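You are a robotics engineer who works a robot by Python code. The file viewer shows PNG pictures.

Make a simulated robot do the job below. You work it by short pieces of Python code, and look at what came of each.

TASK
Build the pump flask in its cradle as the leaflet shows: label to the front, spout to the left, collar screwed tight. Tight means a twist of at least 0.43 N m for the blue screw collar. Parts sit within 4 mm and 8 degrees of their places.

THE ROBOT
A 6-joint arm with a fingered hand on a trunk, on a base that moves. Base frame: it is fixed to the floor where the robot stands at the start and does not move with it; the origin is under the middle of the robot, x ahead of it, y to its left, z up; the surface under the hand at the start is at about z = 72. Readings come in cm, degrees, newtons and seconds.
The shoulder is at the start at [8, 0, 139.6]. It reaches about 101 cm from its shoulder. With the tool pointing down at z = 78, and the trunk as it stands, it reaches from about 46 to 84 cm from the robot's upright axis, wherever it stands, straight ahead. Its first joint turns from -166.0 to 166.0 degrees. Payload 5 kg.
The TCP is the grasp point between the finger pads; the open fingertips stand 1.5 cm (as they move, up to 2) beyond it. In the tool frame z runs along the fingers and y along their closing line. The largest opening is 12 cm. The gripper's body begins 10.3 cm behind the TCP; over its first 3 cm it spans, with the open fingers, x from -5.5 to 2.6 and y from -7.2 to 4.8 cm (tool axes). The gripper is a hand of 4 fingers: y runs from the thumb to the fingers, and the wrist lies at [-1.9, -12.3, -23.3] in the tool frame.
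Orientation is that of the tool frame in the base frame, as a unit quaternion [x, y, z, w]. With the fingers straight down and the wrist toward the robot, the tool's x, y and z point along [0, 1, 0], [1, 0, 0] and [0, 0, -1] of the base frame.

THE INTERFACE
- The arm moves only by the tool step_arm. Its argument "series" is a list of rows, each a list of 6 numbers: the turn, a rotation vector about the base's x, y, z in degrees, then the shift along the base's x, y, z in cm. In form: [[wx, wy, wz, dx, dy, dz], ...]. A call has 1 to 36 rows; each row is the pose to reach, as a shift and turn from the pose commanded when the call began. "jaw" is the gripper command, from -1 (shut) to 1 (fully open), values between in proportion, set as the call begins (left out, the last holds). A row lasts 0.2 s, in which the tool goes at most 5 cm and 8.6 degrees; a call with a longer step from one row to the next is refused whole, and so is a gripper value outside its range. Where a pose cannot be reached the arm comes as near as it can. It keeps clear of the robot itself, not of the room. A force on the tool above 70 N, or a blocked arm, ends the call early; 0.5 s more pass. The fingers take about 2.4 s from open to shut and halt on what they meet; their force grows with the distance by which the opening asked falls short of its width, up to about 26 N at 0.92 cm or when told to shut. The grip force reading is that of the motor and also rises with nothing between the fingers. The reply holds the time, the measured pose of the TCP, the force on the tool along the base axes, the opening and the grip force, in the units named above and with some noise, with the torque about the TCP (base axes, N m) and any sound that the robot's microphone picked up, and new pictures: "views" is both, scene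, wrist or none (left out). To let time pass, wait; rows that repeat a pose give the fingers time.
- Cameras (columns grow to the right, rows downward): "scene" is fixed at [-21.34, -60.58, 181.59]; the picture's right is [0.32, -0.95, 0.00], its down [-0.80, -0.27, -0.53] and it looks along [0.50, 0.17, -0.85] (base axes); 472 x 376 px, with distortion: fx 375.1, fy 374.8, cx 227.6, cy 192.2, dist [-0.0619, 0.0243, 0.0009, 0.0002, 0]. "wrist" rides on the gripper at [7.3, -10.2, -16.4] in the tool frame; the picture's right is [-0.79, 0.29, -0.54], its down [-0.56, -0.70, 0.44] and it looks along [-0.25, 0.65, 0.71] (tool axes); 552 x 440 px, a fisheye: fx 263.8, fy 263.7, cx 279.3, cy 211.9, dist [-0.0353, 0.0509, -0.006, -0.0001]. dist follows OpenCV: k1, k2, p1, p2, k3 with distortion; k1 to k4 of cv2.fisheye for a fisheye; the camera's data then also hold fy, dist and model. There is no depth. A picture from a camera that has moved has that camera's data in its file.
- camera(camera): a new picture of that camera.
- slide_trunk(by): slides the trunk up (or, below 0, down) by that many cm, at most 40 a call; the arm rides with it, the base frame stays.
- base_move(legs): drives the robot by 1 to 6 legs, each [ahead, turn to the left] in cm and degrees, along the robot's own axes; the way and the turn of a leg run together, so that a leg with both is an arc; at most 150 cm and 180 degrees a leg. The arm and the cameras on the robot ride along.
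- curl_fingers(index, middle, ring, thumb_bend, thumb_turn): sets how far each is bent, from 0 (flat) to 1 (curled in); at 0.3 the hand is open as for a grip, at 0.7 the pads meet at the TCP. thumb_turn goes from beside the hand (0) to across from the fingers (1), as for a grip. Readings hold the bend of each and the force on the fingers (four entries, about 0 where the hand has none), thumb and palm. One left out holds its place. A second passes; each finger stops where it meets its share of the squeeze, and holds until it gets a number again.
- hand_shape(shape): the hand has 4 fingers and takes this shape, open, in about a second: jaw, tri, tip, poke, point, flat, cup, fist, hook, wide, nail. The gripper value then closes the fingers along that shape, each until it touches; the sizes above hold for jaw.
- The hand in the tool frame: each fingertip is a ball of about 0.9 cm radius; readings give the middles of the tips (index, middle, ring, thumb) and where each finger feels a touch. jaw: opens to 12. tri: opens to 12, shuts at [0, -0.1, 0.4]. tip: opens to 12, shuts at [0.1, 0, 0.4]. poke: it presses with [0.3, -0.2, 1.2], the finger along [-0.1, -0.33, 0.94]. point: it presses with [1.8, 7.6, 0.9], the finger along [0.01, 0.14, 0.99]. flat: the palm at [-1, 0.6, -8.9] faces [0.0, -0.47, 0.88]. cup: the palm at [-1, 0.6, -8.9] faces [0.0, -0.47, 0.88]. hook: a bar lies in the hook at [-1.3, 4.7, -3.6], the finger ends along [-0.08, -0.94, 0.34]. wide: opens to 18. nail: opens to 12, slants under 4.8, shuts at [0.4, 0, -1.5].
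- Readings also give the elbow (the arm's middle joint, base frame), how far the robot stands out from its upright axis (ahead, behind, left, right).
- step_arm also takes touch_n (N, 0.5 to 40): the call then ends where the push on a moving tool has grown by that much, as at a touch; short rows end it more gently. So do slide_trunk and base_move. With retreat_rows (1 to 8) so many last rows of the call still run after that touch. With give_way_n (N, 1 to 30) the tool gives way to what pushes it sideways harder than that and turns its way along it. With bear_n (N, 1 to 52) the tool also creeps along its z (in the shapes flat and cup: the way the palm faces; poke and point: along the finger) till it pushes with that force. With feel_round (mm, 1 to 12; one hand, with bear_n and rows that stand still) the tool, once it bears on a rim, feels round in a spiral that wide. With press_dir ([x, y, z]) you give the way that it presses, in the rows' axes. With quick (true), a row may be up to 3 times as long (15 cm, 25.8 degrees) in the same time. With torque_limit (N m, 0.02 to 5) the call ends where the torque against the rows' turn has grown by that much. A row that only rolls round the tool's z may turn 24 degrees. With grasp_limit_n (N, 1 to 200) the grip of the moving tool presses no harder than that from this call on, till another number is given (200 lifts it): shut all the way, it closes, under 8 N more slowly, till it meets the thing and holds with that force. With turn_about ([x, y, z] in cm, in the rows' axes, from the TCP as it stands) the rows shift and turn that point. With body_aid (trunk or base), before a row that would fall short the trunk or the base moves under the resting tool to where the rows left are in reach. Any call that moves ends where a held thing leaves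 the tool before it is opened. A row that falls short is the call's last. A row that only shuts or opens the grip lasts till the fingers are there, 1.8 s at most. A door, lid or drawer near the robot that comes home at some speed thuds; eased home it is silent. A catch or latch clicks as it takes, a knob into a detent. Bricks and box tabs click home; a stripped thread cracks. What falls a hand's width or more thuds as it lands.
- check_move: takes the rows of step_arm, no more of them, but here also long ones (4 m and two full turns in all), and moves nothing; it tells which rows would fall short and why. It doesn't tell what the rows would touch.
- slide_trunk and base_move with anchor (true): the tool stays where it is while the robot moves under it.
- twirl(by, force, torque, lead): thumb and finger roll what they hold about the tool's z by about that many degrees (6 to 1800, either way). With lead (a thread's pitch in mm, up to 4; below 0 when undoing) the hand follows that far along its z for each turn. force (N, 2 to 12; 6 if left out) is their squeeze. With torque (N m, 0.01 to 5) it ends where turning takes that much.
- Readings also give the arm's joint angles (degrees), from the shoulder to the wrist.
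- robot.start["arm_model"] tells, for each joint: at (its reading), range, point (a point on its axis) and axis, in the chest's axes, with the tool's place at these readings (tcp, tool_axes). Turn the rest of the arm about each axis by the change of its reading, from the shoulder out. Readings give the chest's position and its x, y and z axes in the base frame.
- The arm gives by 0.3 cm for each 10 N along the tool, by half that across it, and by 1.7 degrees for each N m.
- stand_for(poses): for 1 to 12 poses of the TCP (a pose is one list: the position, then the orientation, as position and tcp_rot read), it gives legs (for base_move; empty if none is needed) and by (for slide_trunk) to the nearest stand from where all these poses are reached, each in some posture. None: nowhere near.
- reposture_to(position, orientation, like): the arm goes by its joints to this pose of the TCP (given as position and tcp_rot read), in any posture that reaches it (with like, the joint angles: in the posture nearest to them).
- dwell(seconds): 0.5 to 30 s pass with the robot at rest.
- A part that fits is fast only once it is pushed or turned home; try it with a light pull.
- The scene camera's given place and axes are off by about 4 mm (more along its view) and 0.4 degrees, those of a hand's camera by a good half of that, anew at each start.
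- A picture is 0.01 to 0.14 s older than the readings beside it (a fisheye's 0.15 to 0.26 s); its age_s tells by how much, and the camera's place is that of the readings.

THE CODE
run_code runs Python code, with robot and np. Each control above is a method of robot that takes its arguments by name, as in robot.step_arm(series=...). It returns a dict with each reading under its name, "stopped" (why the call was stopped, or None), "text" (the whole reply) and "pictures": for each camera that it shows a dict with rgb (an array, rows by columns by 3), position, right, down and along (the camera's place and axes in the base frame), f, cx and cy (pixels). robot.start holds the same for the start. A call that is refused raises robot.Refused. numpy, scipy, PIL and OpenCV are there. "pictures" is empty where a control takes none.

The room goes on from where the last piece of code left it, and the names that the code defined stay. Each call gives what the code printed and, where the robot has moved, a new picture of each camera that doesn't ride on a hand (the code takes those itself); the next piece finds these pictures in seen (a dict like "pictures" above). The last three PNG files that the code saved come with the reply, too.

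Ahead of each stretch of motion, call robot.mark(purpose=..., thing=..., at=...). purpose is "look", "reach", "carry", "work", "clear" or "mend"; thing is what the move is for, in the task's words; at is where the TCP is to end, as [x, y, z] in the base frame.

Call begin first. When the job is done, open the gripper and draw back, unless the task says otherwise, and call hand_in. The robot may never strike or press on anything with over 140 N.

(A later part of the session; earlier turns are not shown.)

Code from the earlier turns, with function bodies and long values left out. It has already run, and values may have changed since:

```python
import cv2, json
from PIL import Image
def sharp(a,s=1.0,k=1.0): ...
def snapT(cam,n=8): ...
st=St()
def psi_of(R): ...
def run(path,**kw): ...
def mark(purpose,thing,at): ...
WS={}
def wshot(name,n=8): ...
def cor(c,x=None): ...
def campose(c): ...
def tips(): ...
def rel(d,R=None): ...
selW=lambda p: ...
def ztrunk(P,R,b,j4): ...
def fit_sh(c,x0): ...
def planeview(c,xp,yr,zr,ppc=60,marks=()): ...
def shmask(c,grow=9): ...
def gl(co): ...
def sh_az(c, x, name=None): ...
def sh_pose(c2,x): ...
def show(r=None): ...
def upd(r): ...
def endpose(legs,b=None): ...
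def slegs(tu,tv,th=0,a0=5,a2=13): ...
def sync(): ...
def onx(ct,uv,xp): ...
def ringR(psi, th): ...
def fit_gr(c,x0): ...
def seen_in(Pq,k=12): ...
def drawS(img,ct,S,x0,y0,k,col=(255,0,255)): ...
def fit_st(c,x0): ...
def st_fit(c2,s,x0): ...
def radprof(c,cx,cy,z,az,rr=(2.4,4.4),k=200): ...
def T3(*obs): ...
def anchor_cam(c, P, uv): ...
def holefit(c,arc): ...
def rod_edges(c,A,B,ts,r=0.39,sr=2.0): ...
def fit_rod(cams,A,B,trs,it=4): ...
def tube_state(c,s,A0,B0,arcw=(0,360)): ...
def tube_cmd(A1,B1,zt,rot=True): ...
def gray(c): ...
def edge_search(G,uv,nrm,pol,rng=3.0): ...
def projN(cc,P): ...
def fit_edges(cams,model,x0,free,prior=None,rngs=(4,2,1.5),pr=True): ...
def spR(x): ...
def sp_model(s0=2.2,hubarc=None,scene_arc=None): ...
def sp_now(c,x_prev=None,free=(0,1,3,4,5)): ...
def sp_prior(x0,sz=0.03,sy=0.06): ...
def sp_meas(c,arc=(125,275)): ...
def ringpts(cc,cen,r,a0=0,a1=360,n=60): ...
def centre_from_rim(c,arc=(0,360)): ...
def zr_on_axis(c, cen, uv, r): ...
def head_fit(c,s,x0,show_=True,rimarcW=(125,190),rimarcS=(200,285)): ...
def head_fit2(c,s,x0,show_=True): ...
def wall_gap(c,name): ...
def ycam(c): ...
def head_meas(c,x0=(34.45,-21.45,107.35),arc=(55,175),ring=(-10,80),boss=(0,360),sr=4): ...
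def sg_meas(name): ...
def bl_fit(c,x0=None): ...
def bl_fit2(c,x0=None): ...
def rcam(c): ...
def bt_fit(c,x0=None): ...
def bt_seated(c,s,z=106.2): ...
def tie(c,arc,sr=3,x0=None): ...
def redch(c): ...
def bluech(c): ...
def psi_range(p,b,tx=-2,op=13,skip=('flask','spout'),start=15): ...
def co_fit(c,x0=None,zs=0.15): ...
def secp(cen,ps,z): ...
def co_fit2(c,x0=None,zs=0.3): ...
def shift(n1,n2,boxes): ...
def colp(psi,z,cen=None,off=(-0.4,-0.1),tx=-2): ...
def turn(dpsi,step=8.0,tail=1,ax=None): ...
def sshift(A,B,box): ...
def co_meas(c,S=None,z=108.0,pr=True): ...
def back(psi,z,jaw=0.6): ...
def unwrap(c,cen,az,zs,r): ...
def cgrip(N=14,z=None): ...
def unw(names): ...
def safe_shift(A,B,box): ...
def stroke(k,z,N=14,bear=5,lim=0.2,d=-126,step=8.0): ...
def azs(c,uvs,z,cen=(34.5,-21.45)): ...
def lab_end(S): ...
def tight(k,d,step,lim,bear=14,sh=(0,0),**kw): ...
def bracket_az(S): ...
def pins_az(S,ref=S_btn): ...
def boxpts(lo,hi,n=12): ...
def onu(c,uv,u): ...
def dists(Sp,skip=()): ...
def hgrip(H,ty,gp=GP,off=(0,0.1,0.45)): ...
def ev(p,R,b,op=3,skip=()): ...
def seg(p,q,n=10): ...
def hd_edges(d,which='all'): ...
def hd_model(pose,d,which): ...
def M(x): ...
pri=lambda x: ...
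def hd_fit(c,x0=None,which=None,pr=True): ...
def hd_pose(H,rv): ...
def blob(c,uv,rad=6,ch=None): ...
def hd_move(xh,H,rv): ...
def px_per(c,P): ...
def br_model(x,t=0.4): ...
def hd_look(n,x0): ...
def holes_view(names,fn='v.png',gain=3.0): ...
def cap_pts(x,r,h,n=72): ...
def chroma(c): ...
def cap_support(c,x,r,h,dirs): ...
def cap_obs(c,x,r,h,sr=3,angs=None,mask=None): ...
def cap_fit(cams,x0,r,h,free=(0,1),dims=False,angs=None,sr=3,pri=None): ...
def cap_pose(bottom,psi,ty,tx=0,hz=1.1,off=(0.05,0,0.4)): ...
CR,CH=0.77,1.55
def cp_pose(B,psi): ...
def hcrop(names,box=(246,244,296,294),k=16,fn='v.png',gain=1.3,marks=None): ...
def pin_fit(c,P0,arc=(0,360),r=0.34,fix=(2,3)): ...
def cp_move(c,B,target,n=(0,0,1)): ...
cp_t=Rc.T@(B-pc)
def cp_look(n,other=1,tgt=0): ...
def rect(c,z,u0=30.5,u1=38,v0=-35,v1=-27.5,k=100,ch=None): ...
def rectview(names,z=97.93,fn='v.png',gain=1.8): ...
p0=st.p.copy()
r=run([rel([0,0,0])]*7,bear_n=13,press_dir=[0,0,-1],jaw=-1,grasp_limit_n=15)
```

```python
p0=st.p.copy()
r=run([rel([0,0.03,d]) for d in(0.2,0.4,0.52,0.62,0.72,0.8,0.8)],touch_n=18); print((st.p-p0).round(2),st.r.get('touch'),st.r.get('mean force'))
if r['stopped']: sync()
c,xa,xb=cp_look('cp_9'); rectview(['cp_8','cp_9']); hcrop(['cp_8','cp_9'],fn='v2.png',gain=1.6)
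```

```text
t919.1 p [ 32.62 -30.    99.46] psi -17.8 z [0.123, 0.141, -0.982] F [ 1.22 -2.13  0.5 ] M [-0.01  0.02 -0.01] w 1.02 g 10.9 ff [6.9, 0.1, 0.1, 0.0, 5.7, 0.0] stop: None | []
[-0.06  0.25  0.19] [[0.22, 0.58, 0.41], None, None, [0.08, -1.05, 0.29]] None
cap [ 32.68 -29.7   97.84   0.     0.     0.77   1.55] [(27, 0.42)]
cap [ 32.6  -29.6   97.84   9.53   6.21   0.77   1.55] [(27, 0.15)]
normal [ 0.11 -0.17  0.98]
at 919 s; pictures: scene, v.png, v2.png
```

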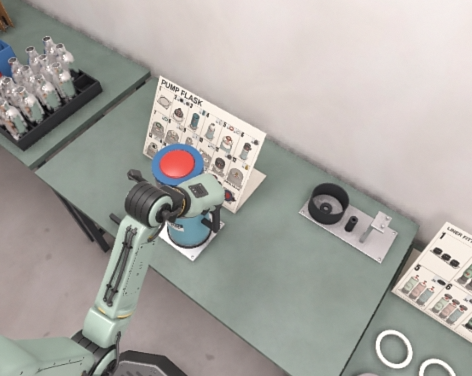

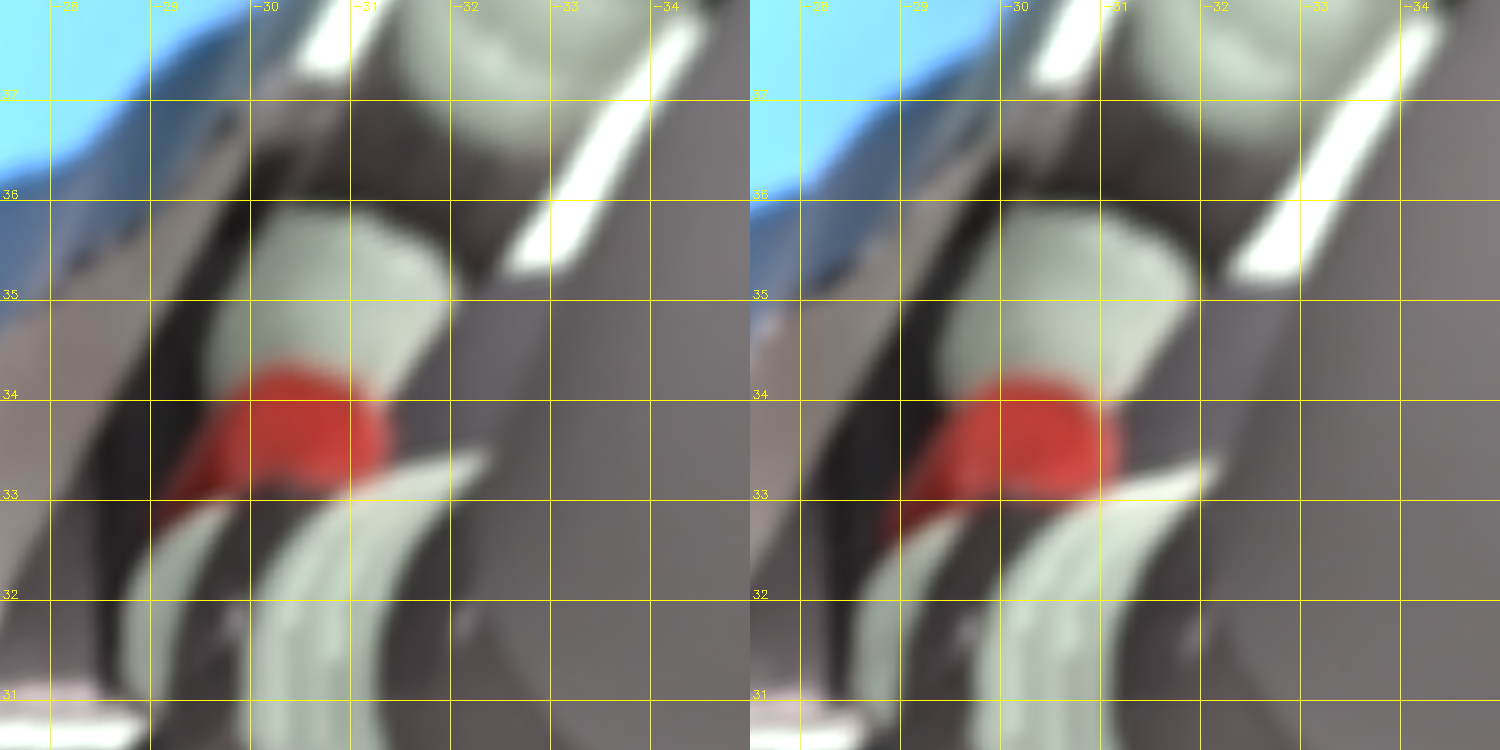

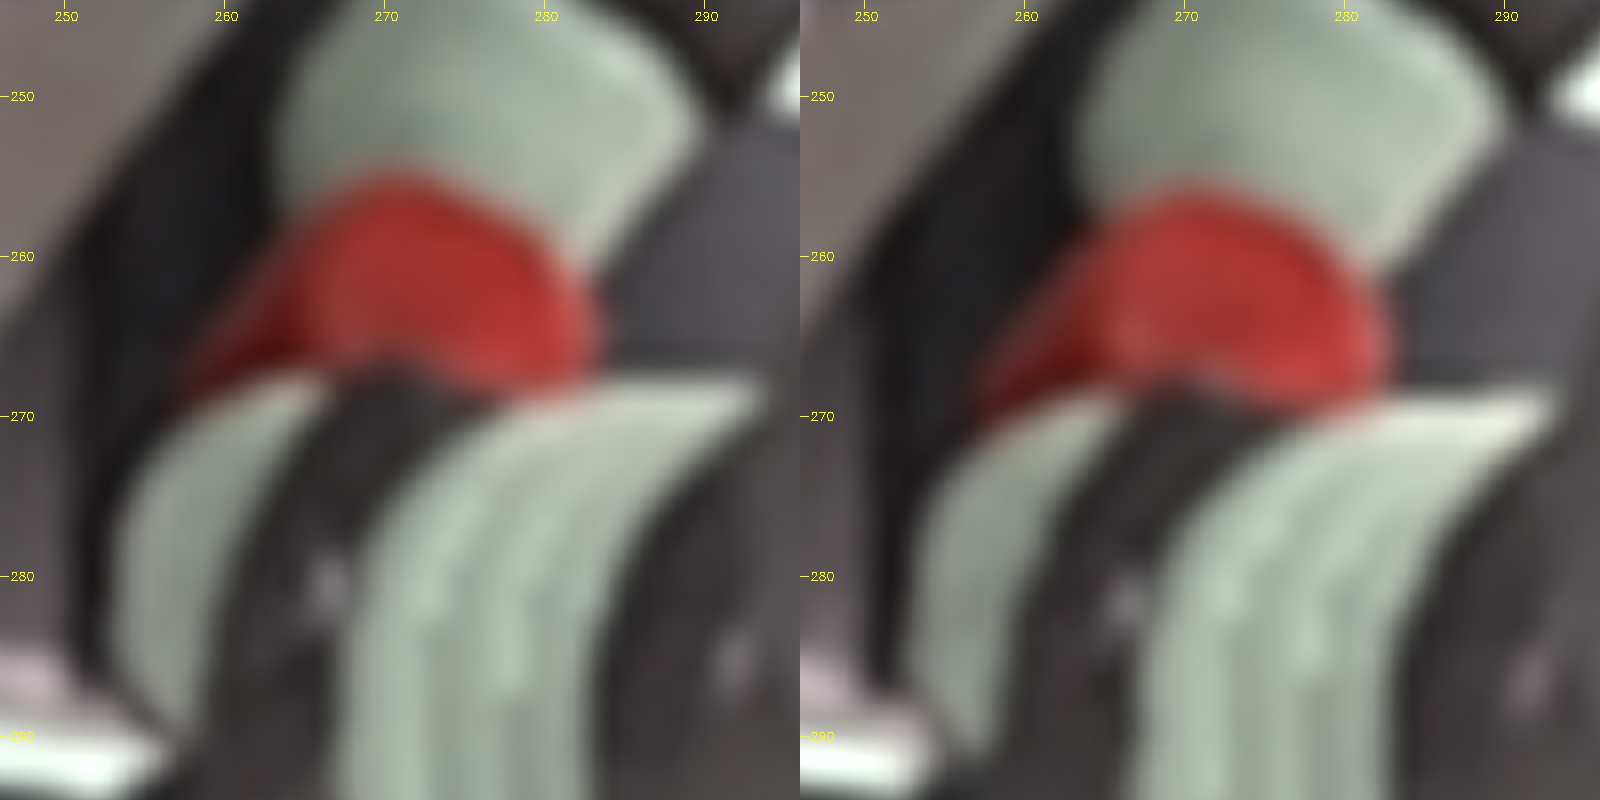

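```python
p0=st.p.copy()
r=run([rel([0.03,-0.07,d]) for d in(0.08,0.16,0.24,0.32,0.4,0.4)],touch_n=3.5); print((st.p-p0).round(2),st.r.get('touch'),st.r.get('mean force'))
if r['stopped']: sync()
c,xa,xb=cp_look('cp_10'); rectview(['cp_9','cp_10']); hcrop(['cp_9','cp_10'],fn='v2.png',gain=1.6)
```

```text
t920.5 p [ 32.68 -30.15  99.83] psi -17.7 z [0.122, 0.143, -0.982] F [-0.54 -0.28 -1.1 ] M [-0.03  0.01 -0.02] w 0.71 g 6.7 ff [5.7, 0.1, 0.0, 0.1, 5.8, 0.0] stop: None | []
[ 0.06 -0.15  0.37] [[0.14, 0.48, 0.4], None, None, [0.19, -0.97, 0.36]] None
cap [ 32.78 -29.67  98.3    0.     0.     0.77   1.55] [(27, 0.37)]
cap [ 32.75 -29.59  98.3    7.34   3.1    0.77   1.55] [(27, 0.15)]
normal [ 0.05 -0.13  0.99]
at 921 s; pictures: scene, v.png, v2.png
```

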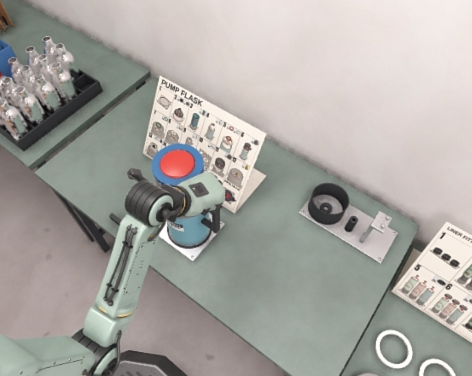

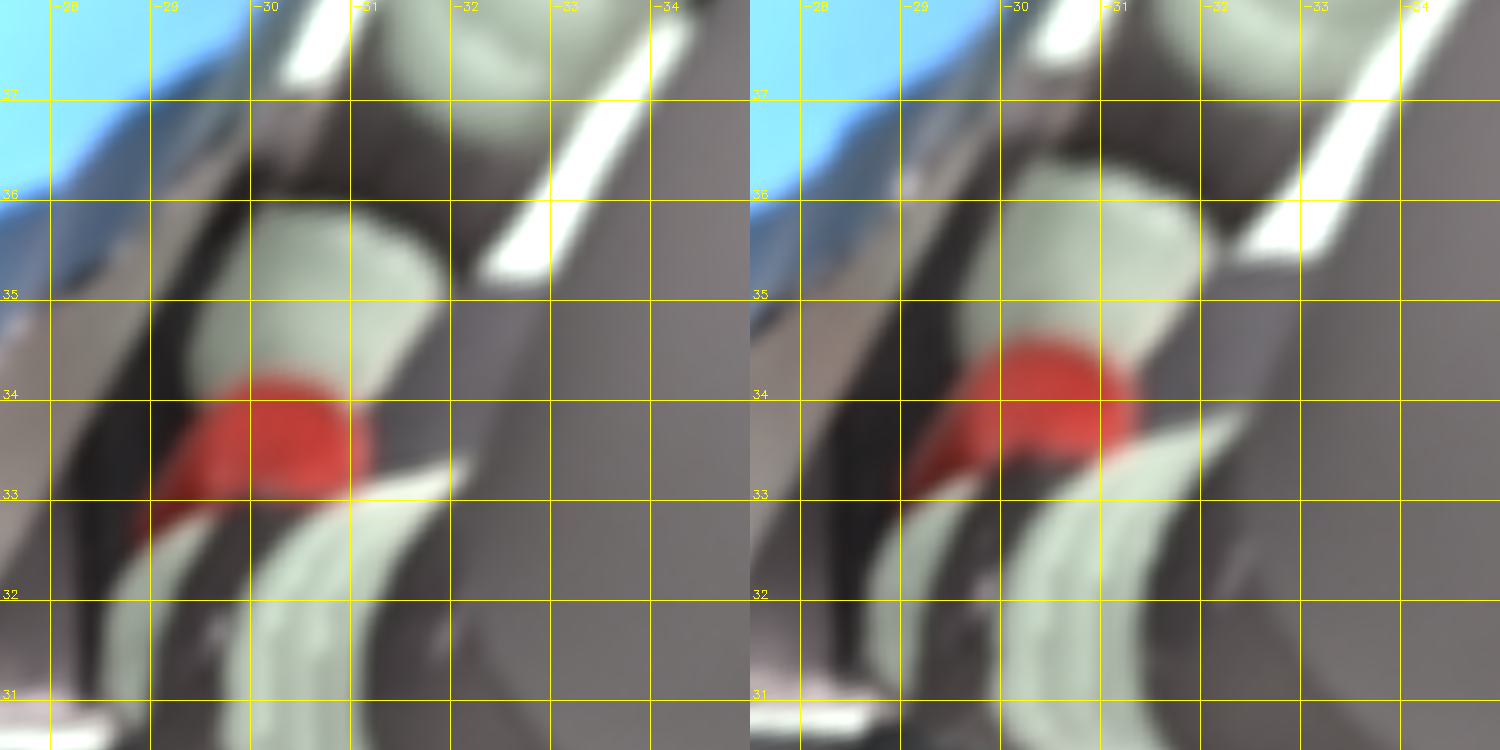

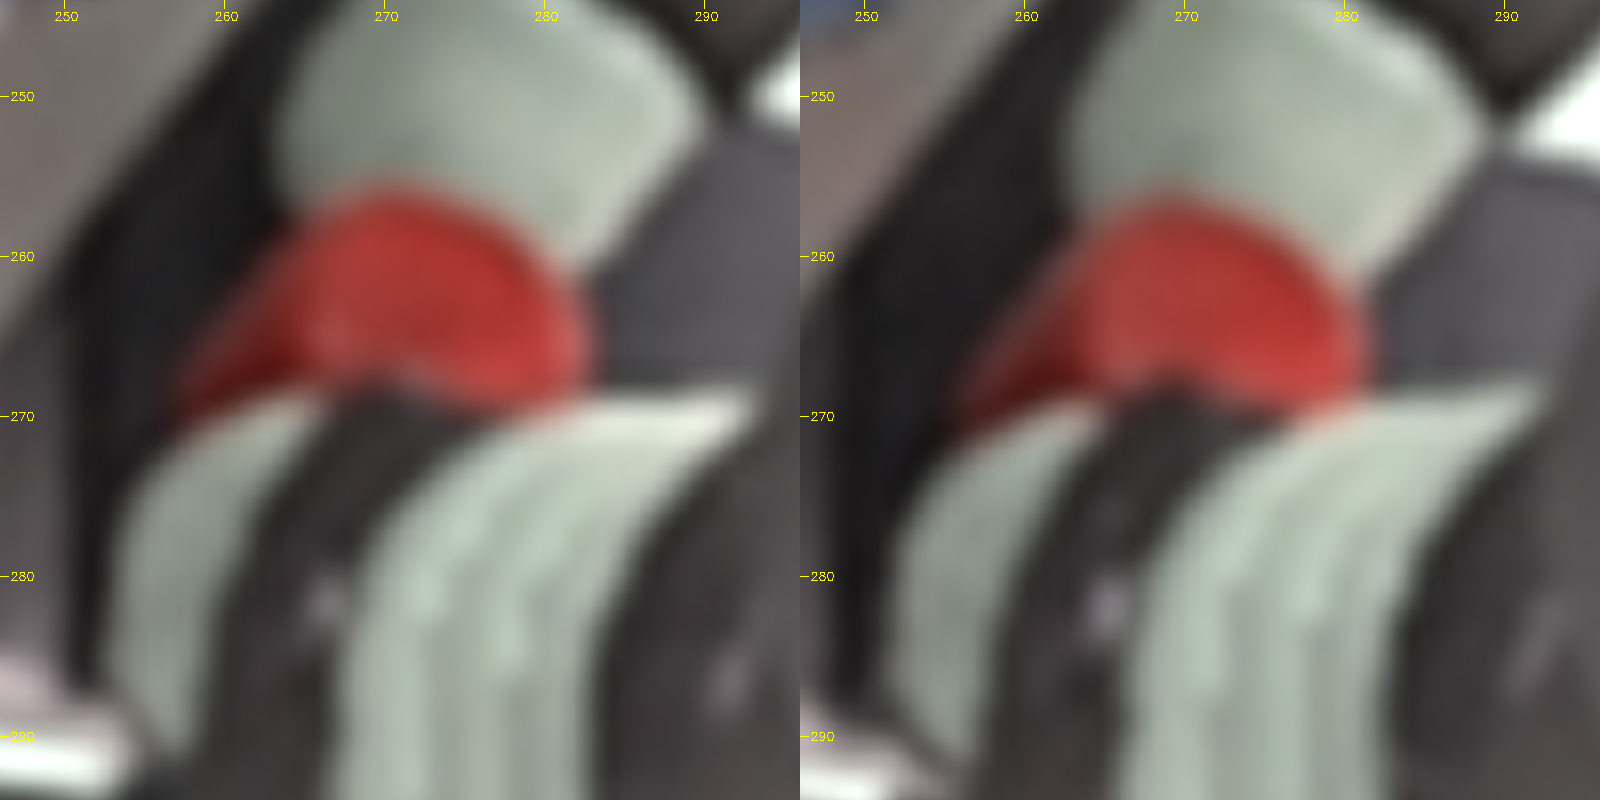

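```python
mark('mend','red cap',st.p+[0,0,1.3]); P10=st.p.copy(); CP10=st.cp.copy()
r=run([rel([0,0,d]) for d in(0.3,0.7,1.1,1.3,1.3)],touch_n=4); print((st.p-P10).round(2),st.r.get('touch'))
c,xa,xb=cp_look('cp_11'); rectview(['cp_10','cp_11']); hcrop(['cp_3','cp_11'],fn='v2.png',gain=1.6)
for n in('cp_3','cp_4','cp_5','cp_7','cp_8','cp_10','cp_11'):
    pc,Rc=campose(cor(WS[n])); print(n,Rc[:,2].round(3),psi_of(Rc).round(1))
```

```text
t921.7 p [ 32.56 -30.2  101.14] psi -17.7 z [0.122, 0.143, -0.982] F [ 0.09 -0.92  0.2 ] M [ 0.   -0.01  0.  ] w 0.71 g 6.5 ff [5.7, 0.0, 0.0, 0.0, 5.7, 0.1] stop: None | []
[-0.12 -0.05  1.31] [[0.2, 0.52, 0.41], None, None, [0.25, -0.93, 0.29]]
cap [ 32.71 -29.78  99.62   0.     0.     0.77   1.55] [(27, 0.32)]
cap [ 32.62 -29.69  99.62   6.96   5.82   0.77   1.55] [(27, 0.14)]
normal [ 0.1  -0.12  0.99]
cp_3 [ 0.1   0.19 -0.98] -20.2
cp_4 [ 0.09  0.19 -0.98] -17.6
cp_5 [ 0.12  0.14 -0.98] -17.9
cp_7 [ 0.12  0.14 -0.98] -17.9
cp_8 [ 0.12  0.14 -0.98] -17.8
cp_10 [ 0.12  0.14 -0.98] -17.8
cp_11 [ 0.12  0.14 -0.98] -17.8
at 922 s; pictures: scene, v.png, v2.png
```

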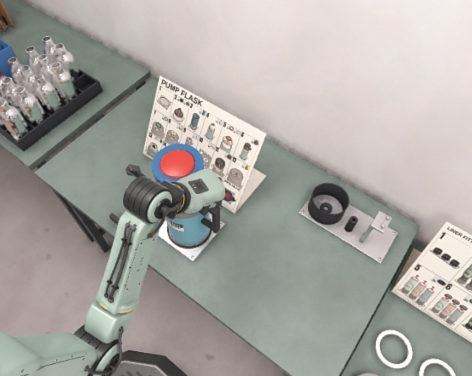

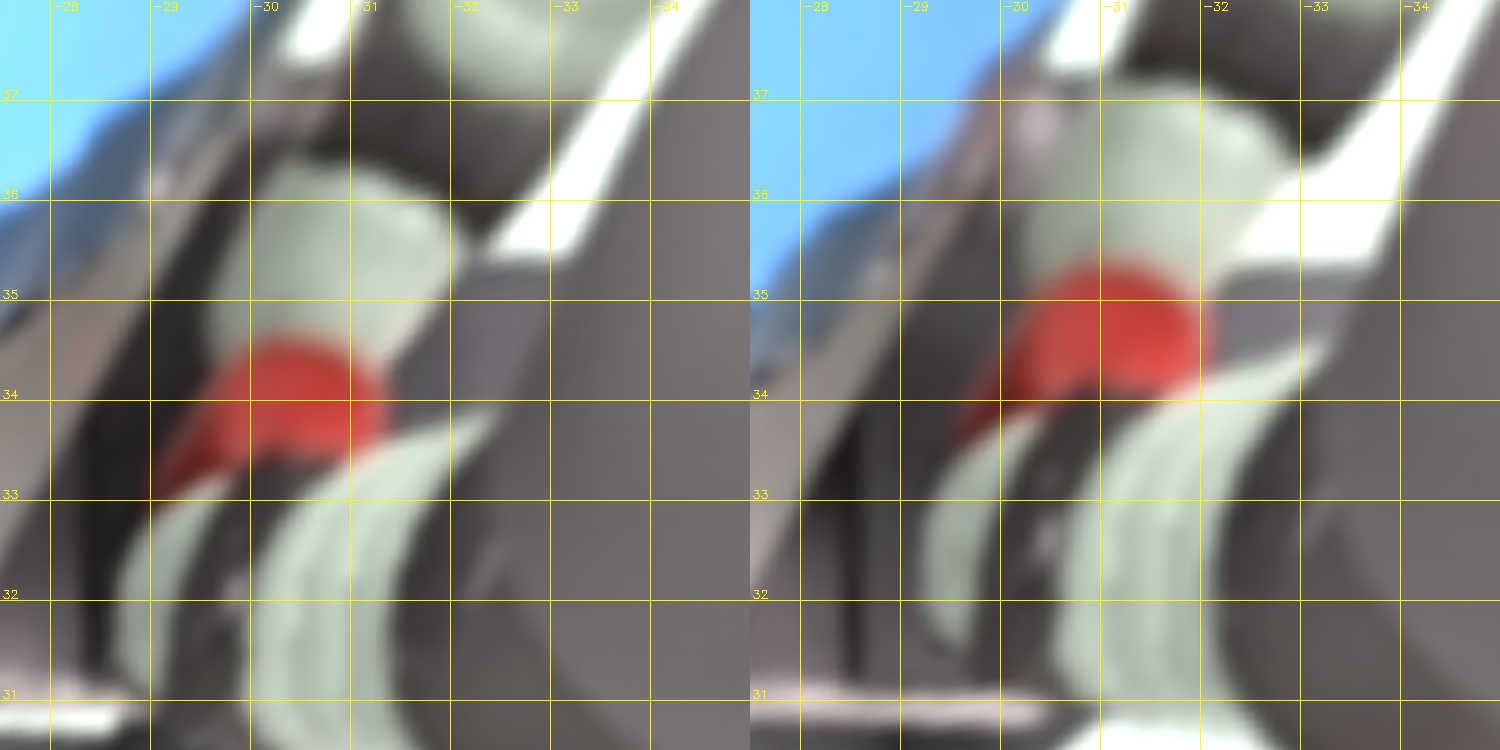

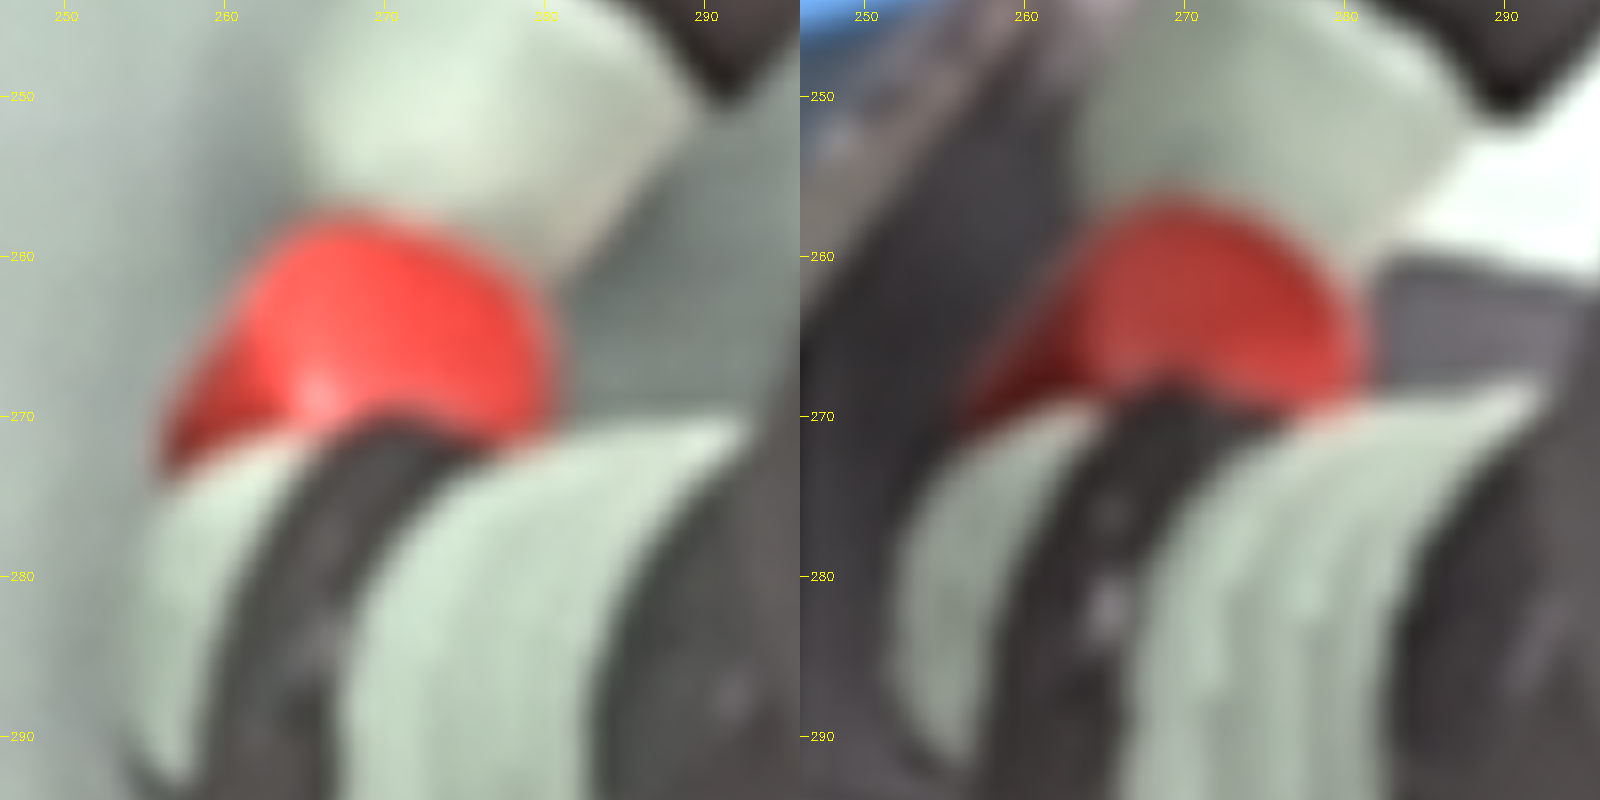

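```python
mks=[]
for n in('cp_2','cp_3','cp_11'):
    c_=WS[n]; pc,Rc=campose(cor(c_)); b0=pc+Rc@cp_t
    if n!='cp_11': b0[2]=72.25
    else: b0[2]+=0.25
    if n=='cp_2': b0=np.array([20.57,-16.55,72.25])
    xa=cap_fit([c_],np.r_[b0,0,0],CR,CH,angs=[np.r_[np.arange(240,361,4.)]] if n=='cp_11' else ([np.r_[np.arange(240,265,4.),np.arange(335,361,4.)]] if n=='cp_3' else None),sr=3)
    mks.append(cap_pts(xa[:5],CR,CH,36)[:72])
hcrop(['cp_2','cp_3','cp_11'],box=(250,250,288,286),k=16,fn='v2.png',gain=2.0,marks=mks)
```

```text
cap [ 20.55 -16.54  72.25   0.     0.     0.77   1.55] [(36, 0.1)]
cap [ 20.29 -16.42  72.25   0.     0.     0.77   1.55] [(14, 0.11)]
cap [ 32.54 -29.68  99.87   0.     0.     0.77   1.55] [(31, 0.13)]
at 922 s; pictures: v2.png
```

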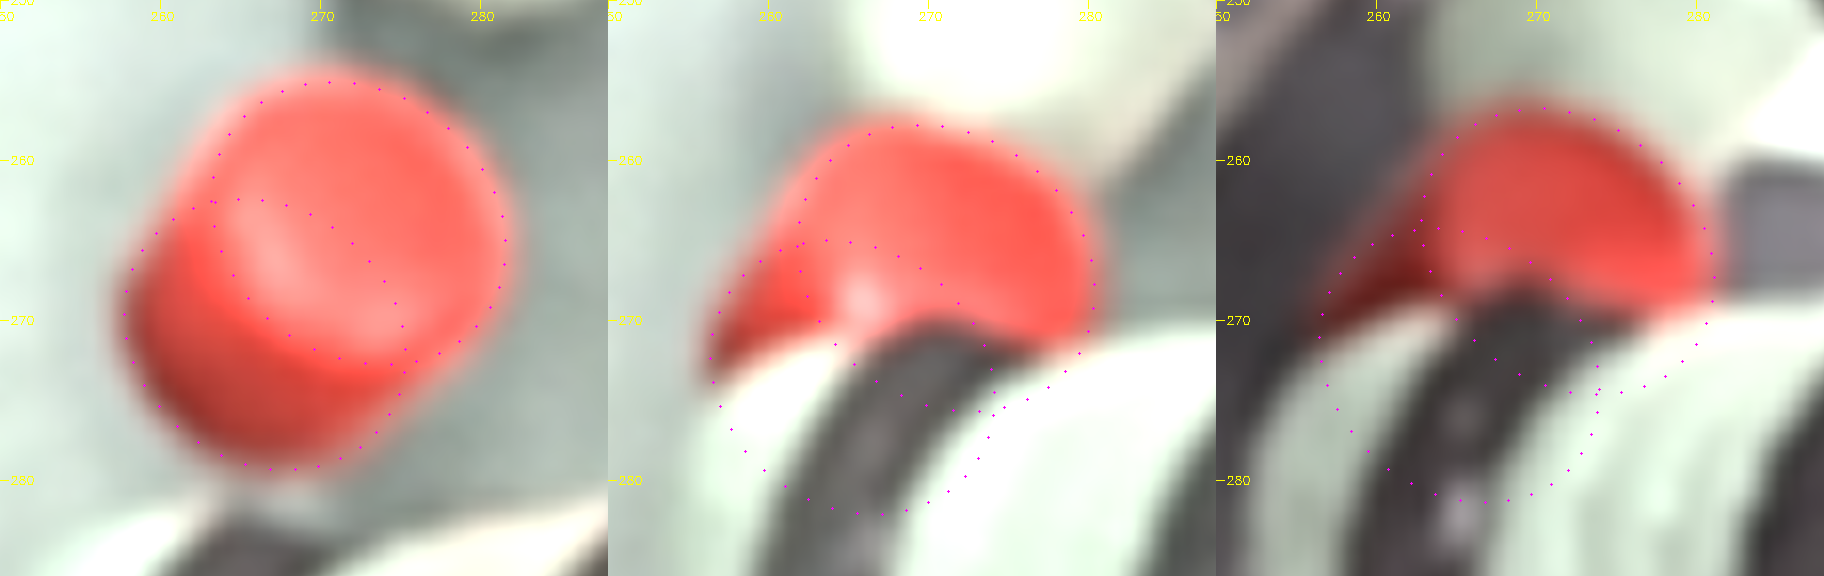

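```python
mark('carry','red cap',P10-[0,0,0.3])
r=run([(CP10+[0.02,0.02,d],st.cR) for d in(1.05,0.85,0.65,0.45,0.25,0.08,-0.08,-0.2,-0.32,-0.44,-0.56)],touch_n=3); print((st.p-P10).round(2),st.r.get('touch'))
if r['stopped']: sync()
c,xa,xb=cp_look('cp_12'); rectview(['cp_9','cp_12'])
```

```text
t924.7 p [ 32.64 -29.98  99.53] psi -17.7 z [0.122, 0.143, -0.982] F [ 0.12 -1.01  0.5 ] M [-0.01  0.03  0.06] w 0.81 g 11.2 ff [10.4, 0.0, 0.1, 0.0, 10.4, 0.0] stop: stopped in row 11: the force on the tool changed by as much as was asked; the commanded pose now lies on the row's line, as far along as the tool got | []
[-0.03  0.17 -0.3 ] [[0.17, 0.48, 0.45], None, None, [0.18, -1.13, 0.29]]
cap [ 32.76 -29.85  97.86   0.     0.     0.77   1.55] [(25, 0.45)]
cap [ 32.66 -29.71  97.86  11.62   7.55   0.77   1.55] [(27, 0.19)]
normal [ 0.13 -0.2   0.97]
at 925 s; pictures: scene, v.png
```

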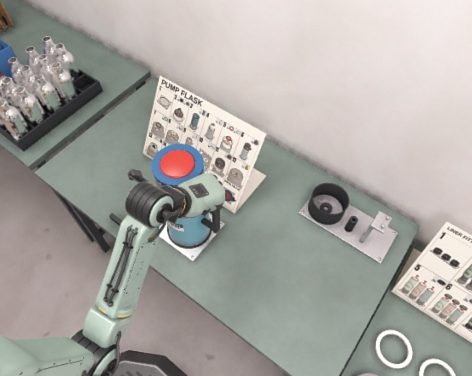

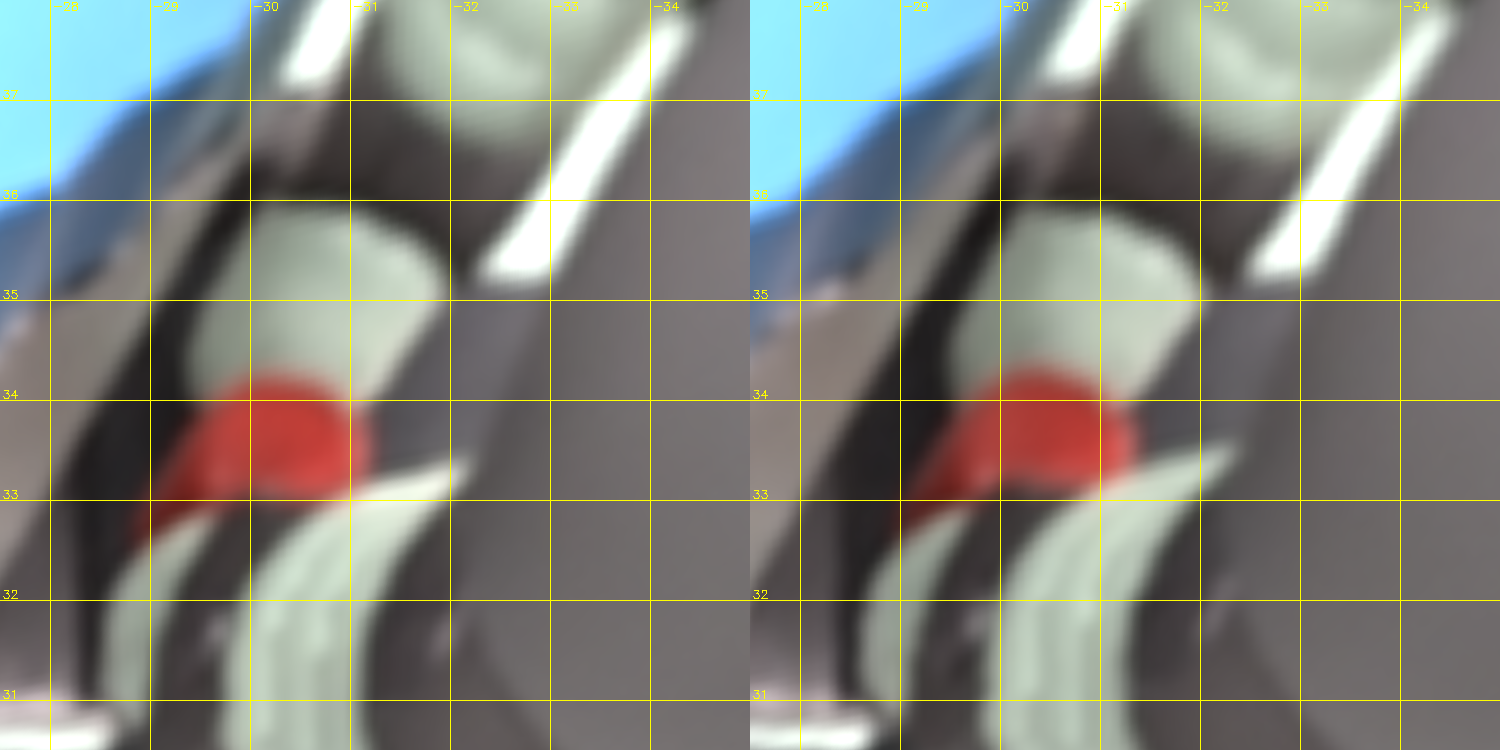

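```python
import inspect
c=wshot('k0',16)
print(st.r['text'])
tips()
Image.fromarray(np.clip(cv2.resize(c['rgb'].astype(np.float32),None,fx=2,fy=2,interpolation=cv2.INTER_CUBIC)*1.3,0,255).astype(np.uint8)).save('w.png')
hcrop(['k0'],box=(236,234,306,304),k=14)
print(list(WS.keys())[-20:])
```

```text
clock: 924.7
position: [21.78, -38.6, 99.53]
tcp_rot: [0.884, 0.457, 0.094, -0.007]
ft_force: [-0.2, -1.0, 0.5]
ft_torque: [0.0, 0.03, 0.06]
gripper_width: 0.81
gripper_force: 11.2
shape: tip
bend: [0.68, 1.0, 1.0, 0.66, 1.0]
finger forces: [10.4, 0.0, 0.1, 0.0, 10.4, 0.0]
fingertips: [[0.19, 1.05, 0.5], [-1.22, -0.34, -6.99], [-3.27, -0.49, -7.72], [0.07, -1.56, 0.33]]
touch: [[0.17, 0.48, 0.45], -, -, [0.18, -1.13, 0.29]]
joint angles: [-9.3, 7.7, 0.0, 124.4, -9.8, -90.8, 25.6]
elbow: [-20.16, -30.4, 101.2]
joints allow a turn about the tool's z of: [50.0, -110.0]
trunk travel left (down, up): [-68.9, 15.1]
robot x, y, heading: [-37.0, -26.96, -19.0]
stands out: [63.7, 29.6, 33.8, 33.8]
chest position: [-37.11, -26.85, 141.0]
chest axes: [[0.947, -0.3211, 0.0001], [0.3211, 0.947, 0.0], [-0.0001, 0.0, 1.0]]
stops so far: 1
stopped in row 11: the force on the tool changed by as much as was asked; the commanded pose now lies on the row's line, as far along as the tool got
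tips tool [[0.19, 1.05, 0.5], [-1.22, -0.34, -6.99], [-3.27, -0.49, -7.72], [0.07, -1.56, 0.33]]
tips world [[33.78, -30.11, 99.08], [31.14, -32.07, 106.1], [30.32, -34.06, 106.45], [31.24, -29.45, 99.04]]
['hd_10', 'hd_11', 'hd_12', 'hd_13', 'hd_14', 'hd_15', 'cp_0', 'cp_1', 'cp_2', 'cp_3', 'cp_4', 'cp_5', 'cp_6', 'cp_7', 'cp_8', 'cp_9', 'cp_10', 'cp_11', 'cp_12', 'k0']
at 925 s; pictures: w.png, v.png
```

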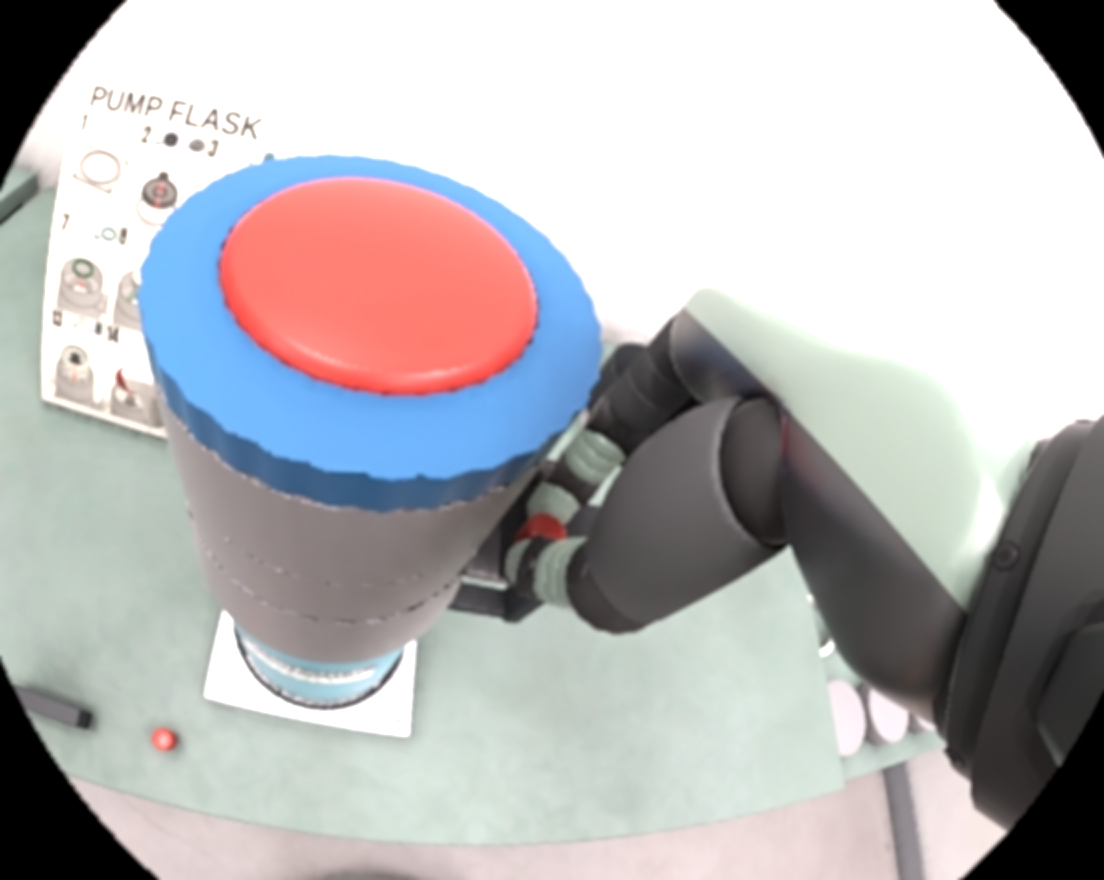

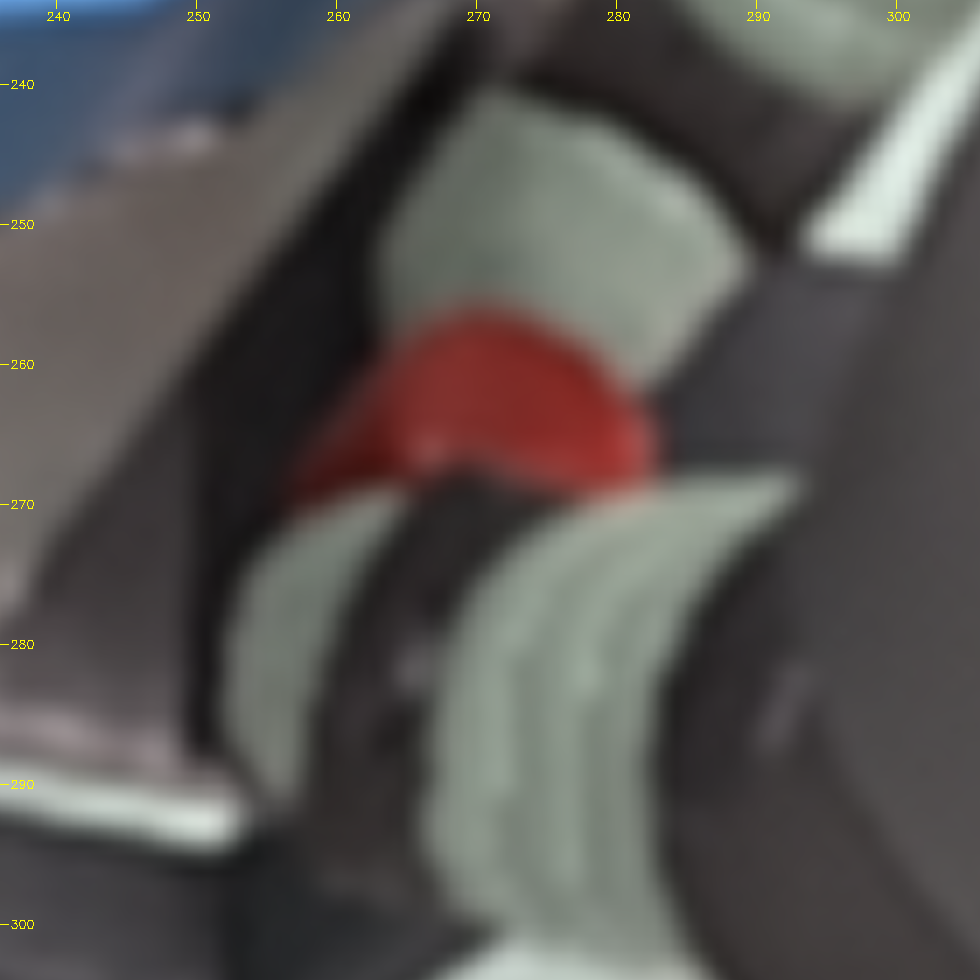

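```python
S=snapT('scene',12)
Image.fromarray(np.clip(cv2.resize(sharp(S['rgb'],1.0,0.8).astype(np.float32),None,fx=3,fy=3,interpolation=cv2.INTER_CUBIC),0,255).astype(np.uint8)).save('s.png')
print(list(WS.keys()))
import os; print(os.getcwd(), sorted(os.listdir('.'))[:100])
```

```text
['w1', 'L0', 'L1', 'L2', 'w0', 'L2b', 'plate_h', 'plate_g', 'plate_t', 'plate_c', 'plate_l', 'plate_l2', 'plate_c2', 'plate_cr', 'plate_set', 'plate_done', 'over1', 'over2', 'pad_h0', 'pad_h', 'pad_g', 'pad_c', 'pad_l', 'pad_g2', 'pad_g3', 'pad_c3', 'pad_p', 'pad_p2', 'pad_set', 'pad_done', 'jk_h', 'jk_c', 'jk_l', 'jk_p', 'jk_p2', 'jk_p3', 'jk_done', 'ln_h', 'ln_c', 'ln_l', 'ln_p', 'ln_p1', 'ln_p2', 'ln_p3', 'ln_p4', 'ln_done', 'wr_h', 'wr_c', 'wr_p', 'wr_p2', 'wr_p3', 'wr_done', 'or_h', 'or_c', 'or_l', 'or_up', 'or_p', 'or_p2', 'or_p3', 'or_p4', 'or_done', 'sh_h', 'sh_c', 'sh_l', 'sh_l2', 'sh_f', 'sh_h2', 'sh_c2', 'sh_l3', 'sh_l4', 'sh_p', 'sh_p2', 'sh_p3', 'sh_p4', 'sh_p5', 'sh_p6', 'sh_pull', 'sh_pull2', 'sh_done', 'gr_0', 'gr_1', 'gr_h', 'gr_g', 'gr_c', 'gr_l', 'gr_p', 'gr_p2', 'gr_p3', 'gr_p4', 'gr_r', 'gr_done', 'st_h', 'st_c', 'st_p', 'st_p2', 'st_r', 'st_t', 'st_t2', 'st_t3', 'st_t4', 'st_t5', 'st_done', 'tb_h', 'tb_g', 'tb_c', 'tb_l', 'tb_p', 'tb_p2', 'tb_p3', 't9', 't10', 't11', 't12', 't13', 'sp_0', 'sp_1', 'sp_2', 'sp_3', 'sp_4', 'sp_4b', 'sp_5', 'sp_6', 'sp_done', 'hd_0', 'hd_1', 'hd_2', 'hd_3', 'hd_4', 'hd_5', 'hd_6', 'hd_7', 'hd_8', 'hd_9', 'hd_done', 'vl_0', 'vl_1', 'vl_2', 'vl_3', 'vl_4', 'vl_5', 'vl_6', 'vl_7', 'vl_8', 'vl_9', 'vl_10', 'vl_done', 'sg_0', 'sg_1', 'sg_2', 'sg_3', 'sg_4', 'sg_5', 'sg_6', 'bl_0', 'bl_1', 'bl_2', 'bl_3', 'bl_4', 'bl_5', 'bl_6', 'bt_0', 'bt_1', 'bt_2', 'bt_3', 'bt_4', 'bt_5', 'bt_6', 'co_0', 'co_1', 'co_2', 'co_3', 'co_4', 'co_5', 'co_6', 'co_7',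 'co_8', 'co_9', 'co_10', 'co_11', 'co_12', 'co_13', 'co_14', 'co_15', 'co_16', 'co_17', 'co_18', 'co_19', 'co_20', 'co_21', 'co_22', 'co_23', 'co_24', 'co_25', 'co_26', 'co_27', 'co_28', 'co_29', 'co_30', 'co_31', 'co_33', 'co_34', 'co_35', 'co_36', 'co_37', 'co_38', 'co_39', 'co_40', 'co_41', 'co_42', 'co_43', 'co_44', 'co_46', 'co_47', 'hd_10', 'hd_11', 'hd_12', 'hd_13', 'hd_14', 'hd_15', 'cp_0', 'cp_1', 'cp_2', 'cp_3', 'cp_4', 'cp_5', 'cp_6', 'cp_7', 'cp_8', 'cp_9', 'cp_10', 'cp_11', 'cp_12', 'k0']
/workdir/runs/start0 ['.link', '.mark', '.new', '.shown', 'a.png', 'b.png', 'c.png', 'leaf.png', 'now.json', 'pics', 'printed.txt', 's.png', 'tmp.png', 'v.png', 'v1.png', 'v2.png', 'v_co_23.png', 'v_co_24.png', 'w.png']
at 925 s; pictures: s.png
```

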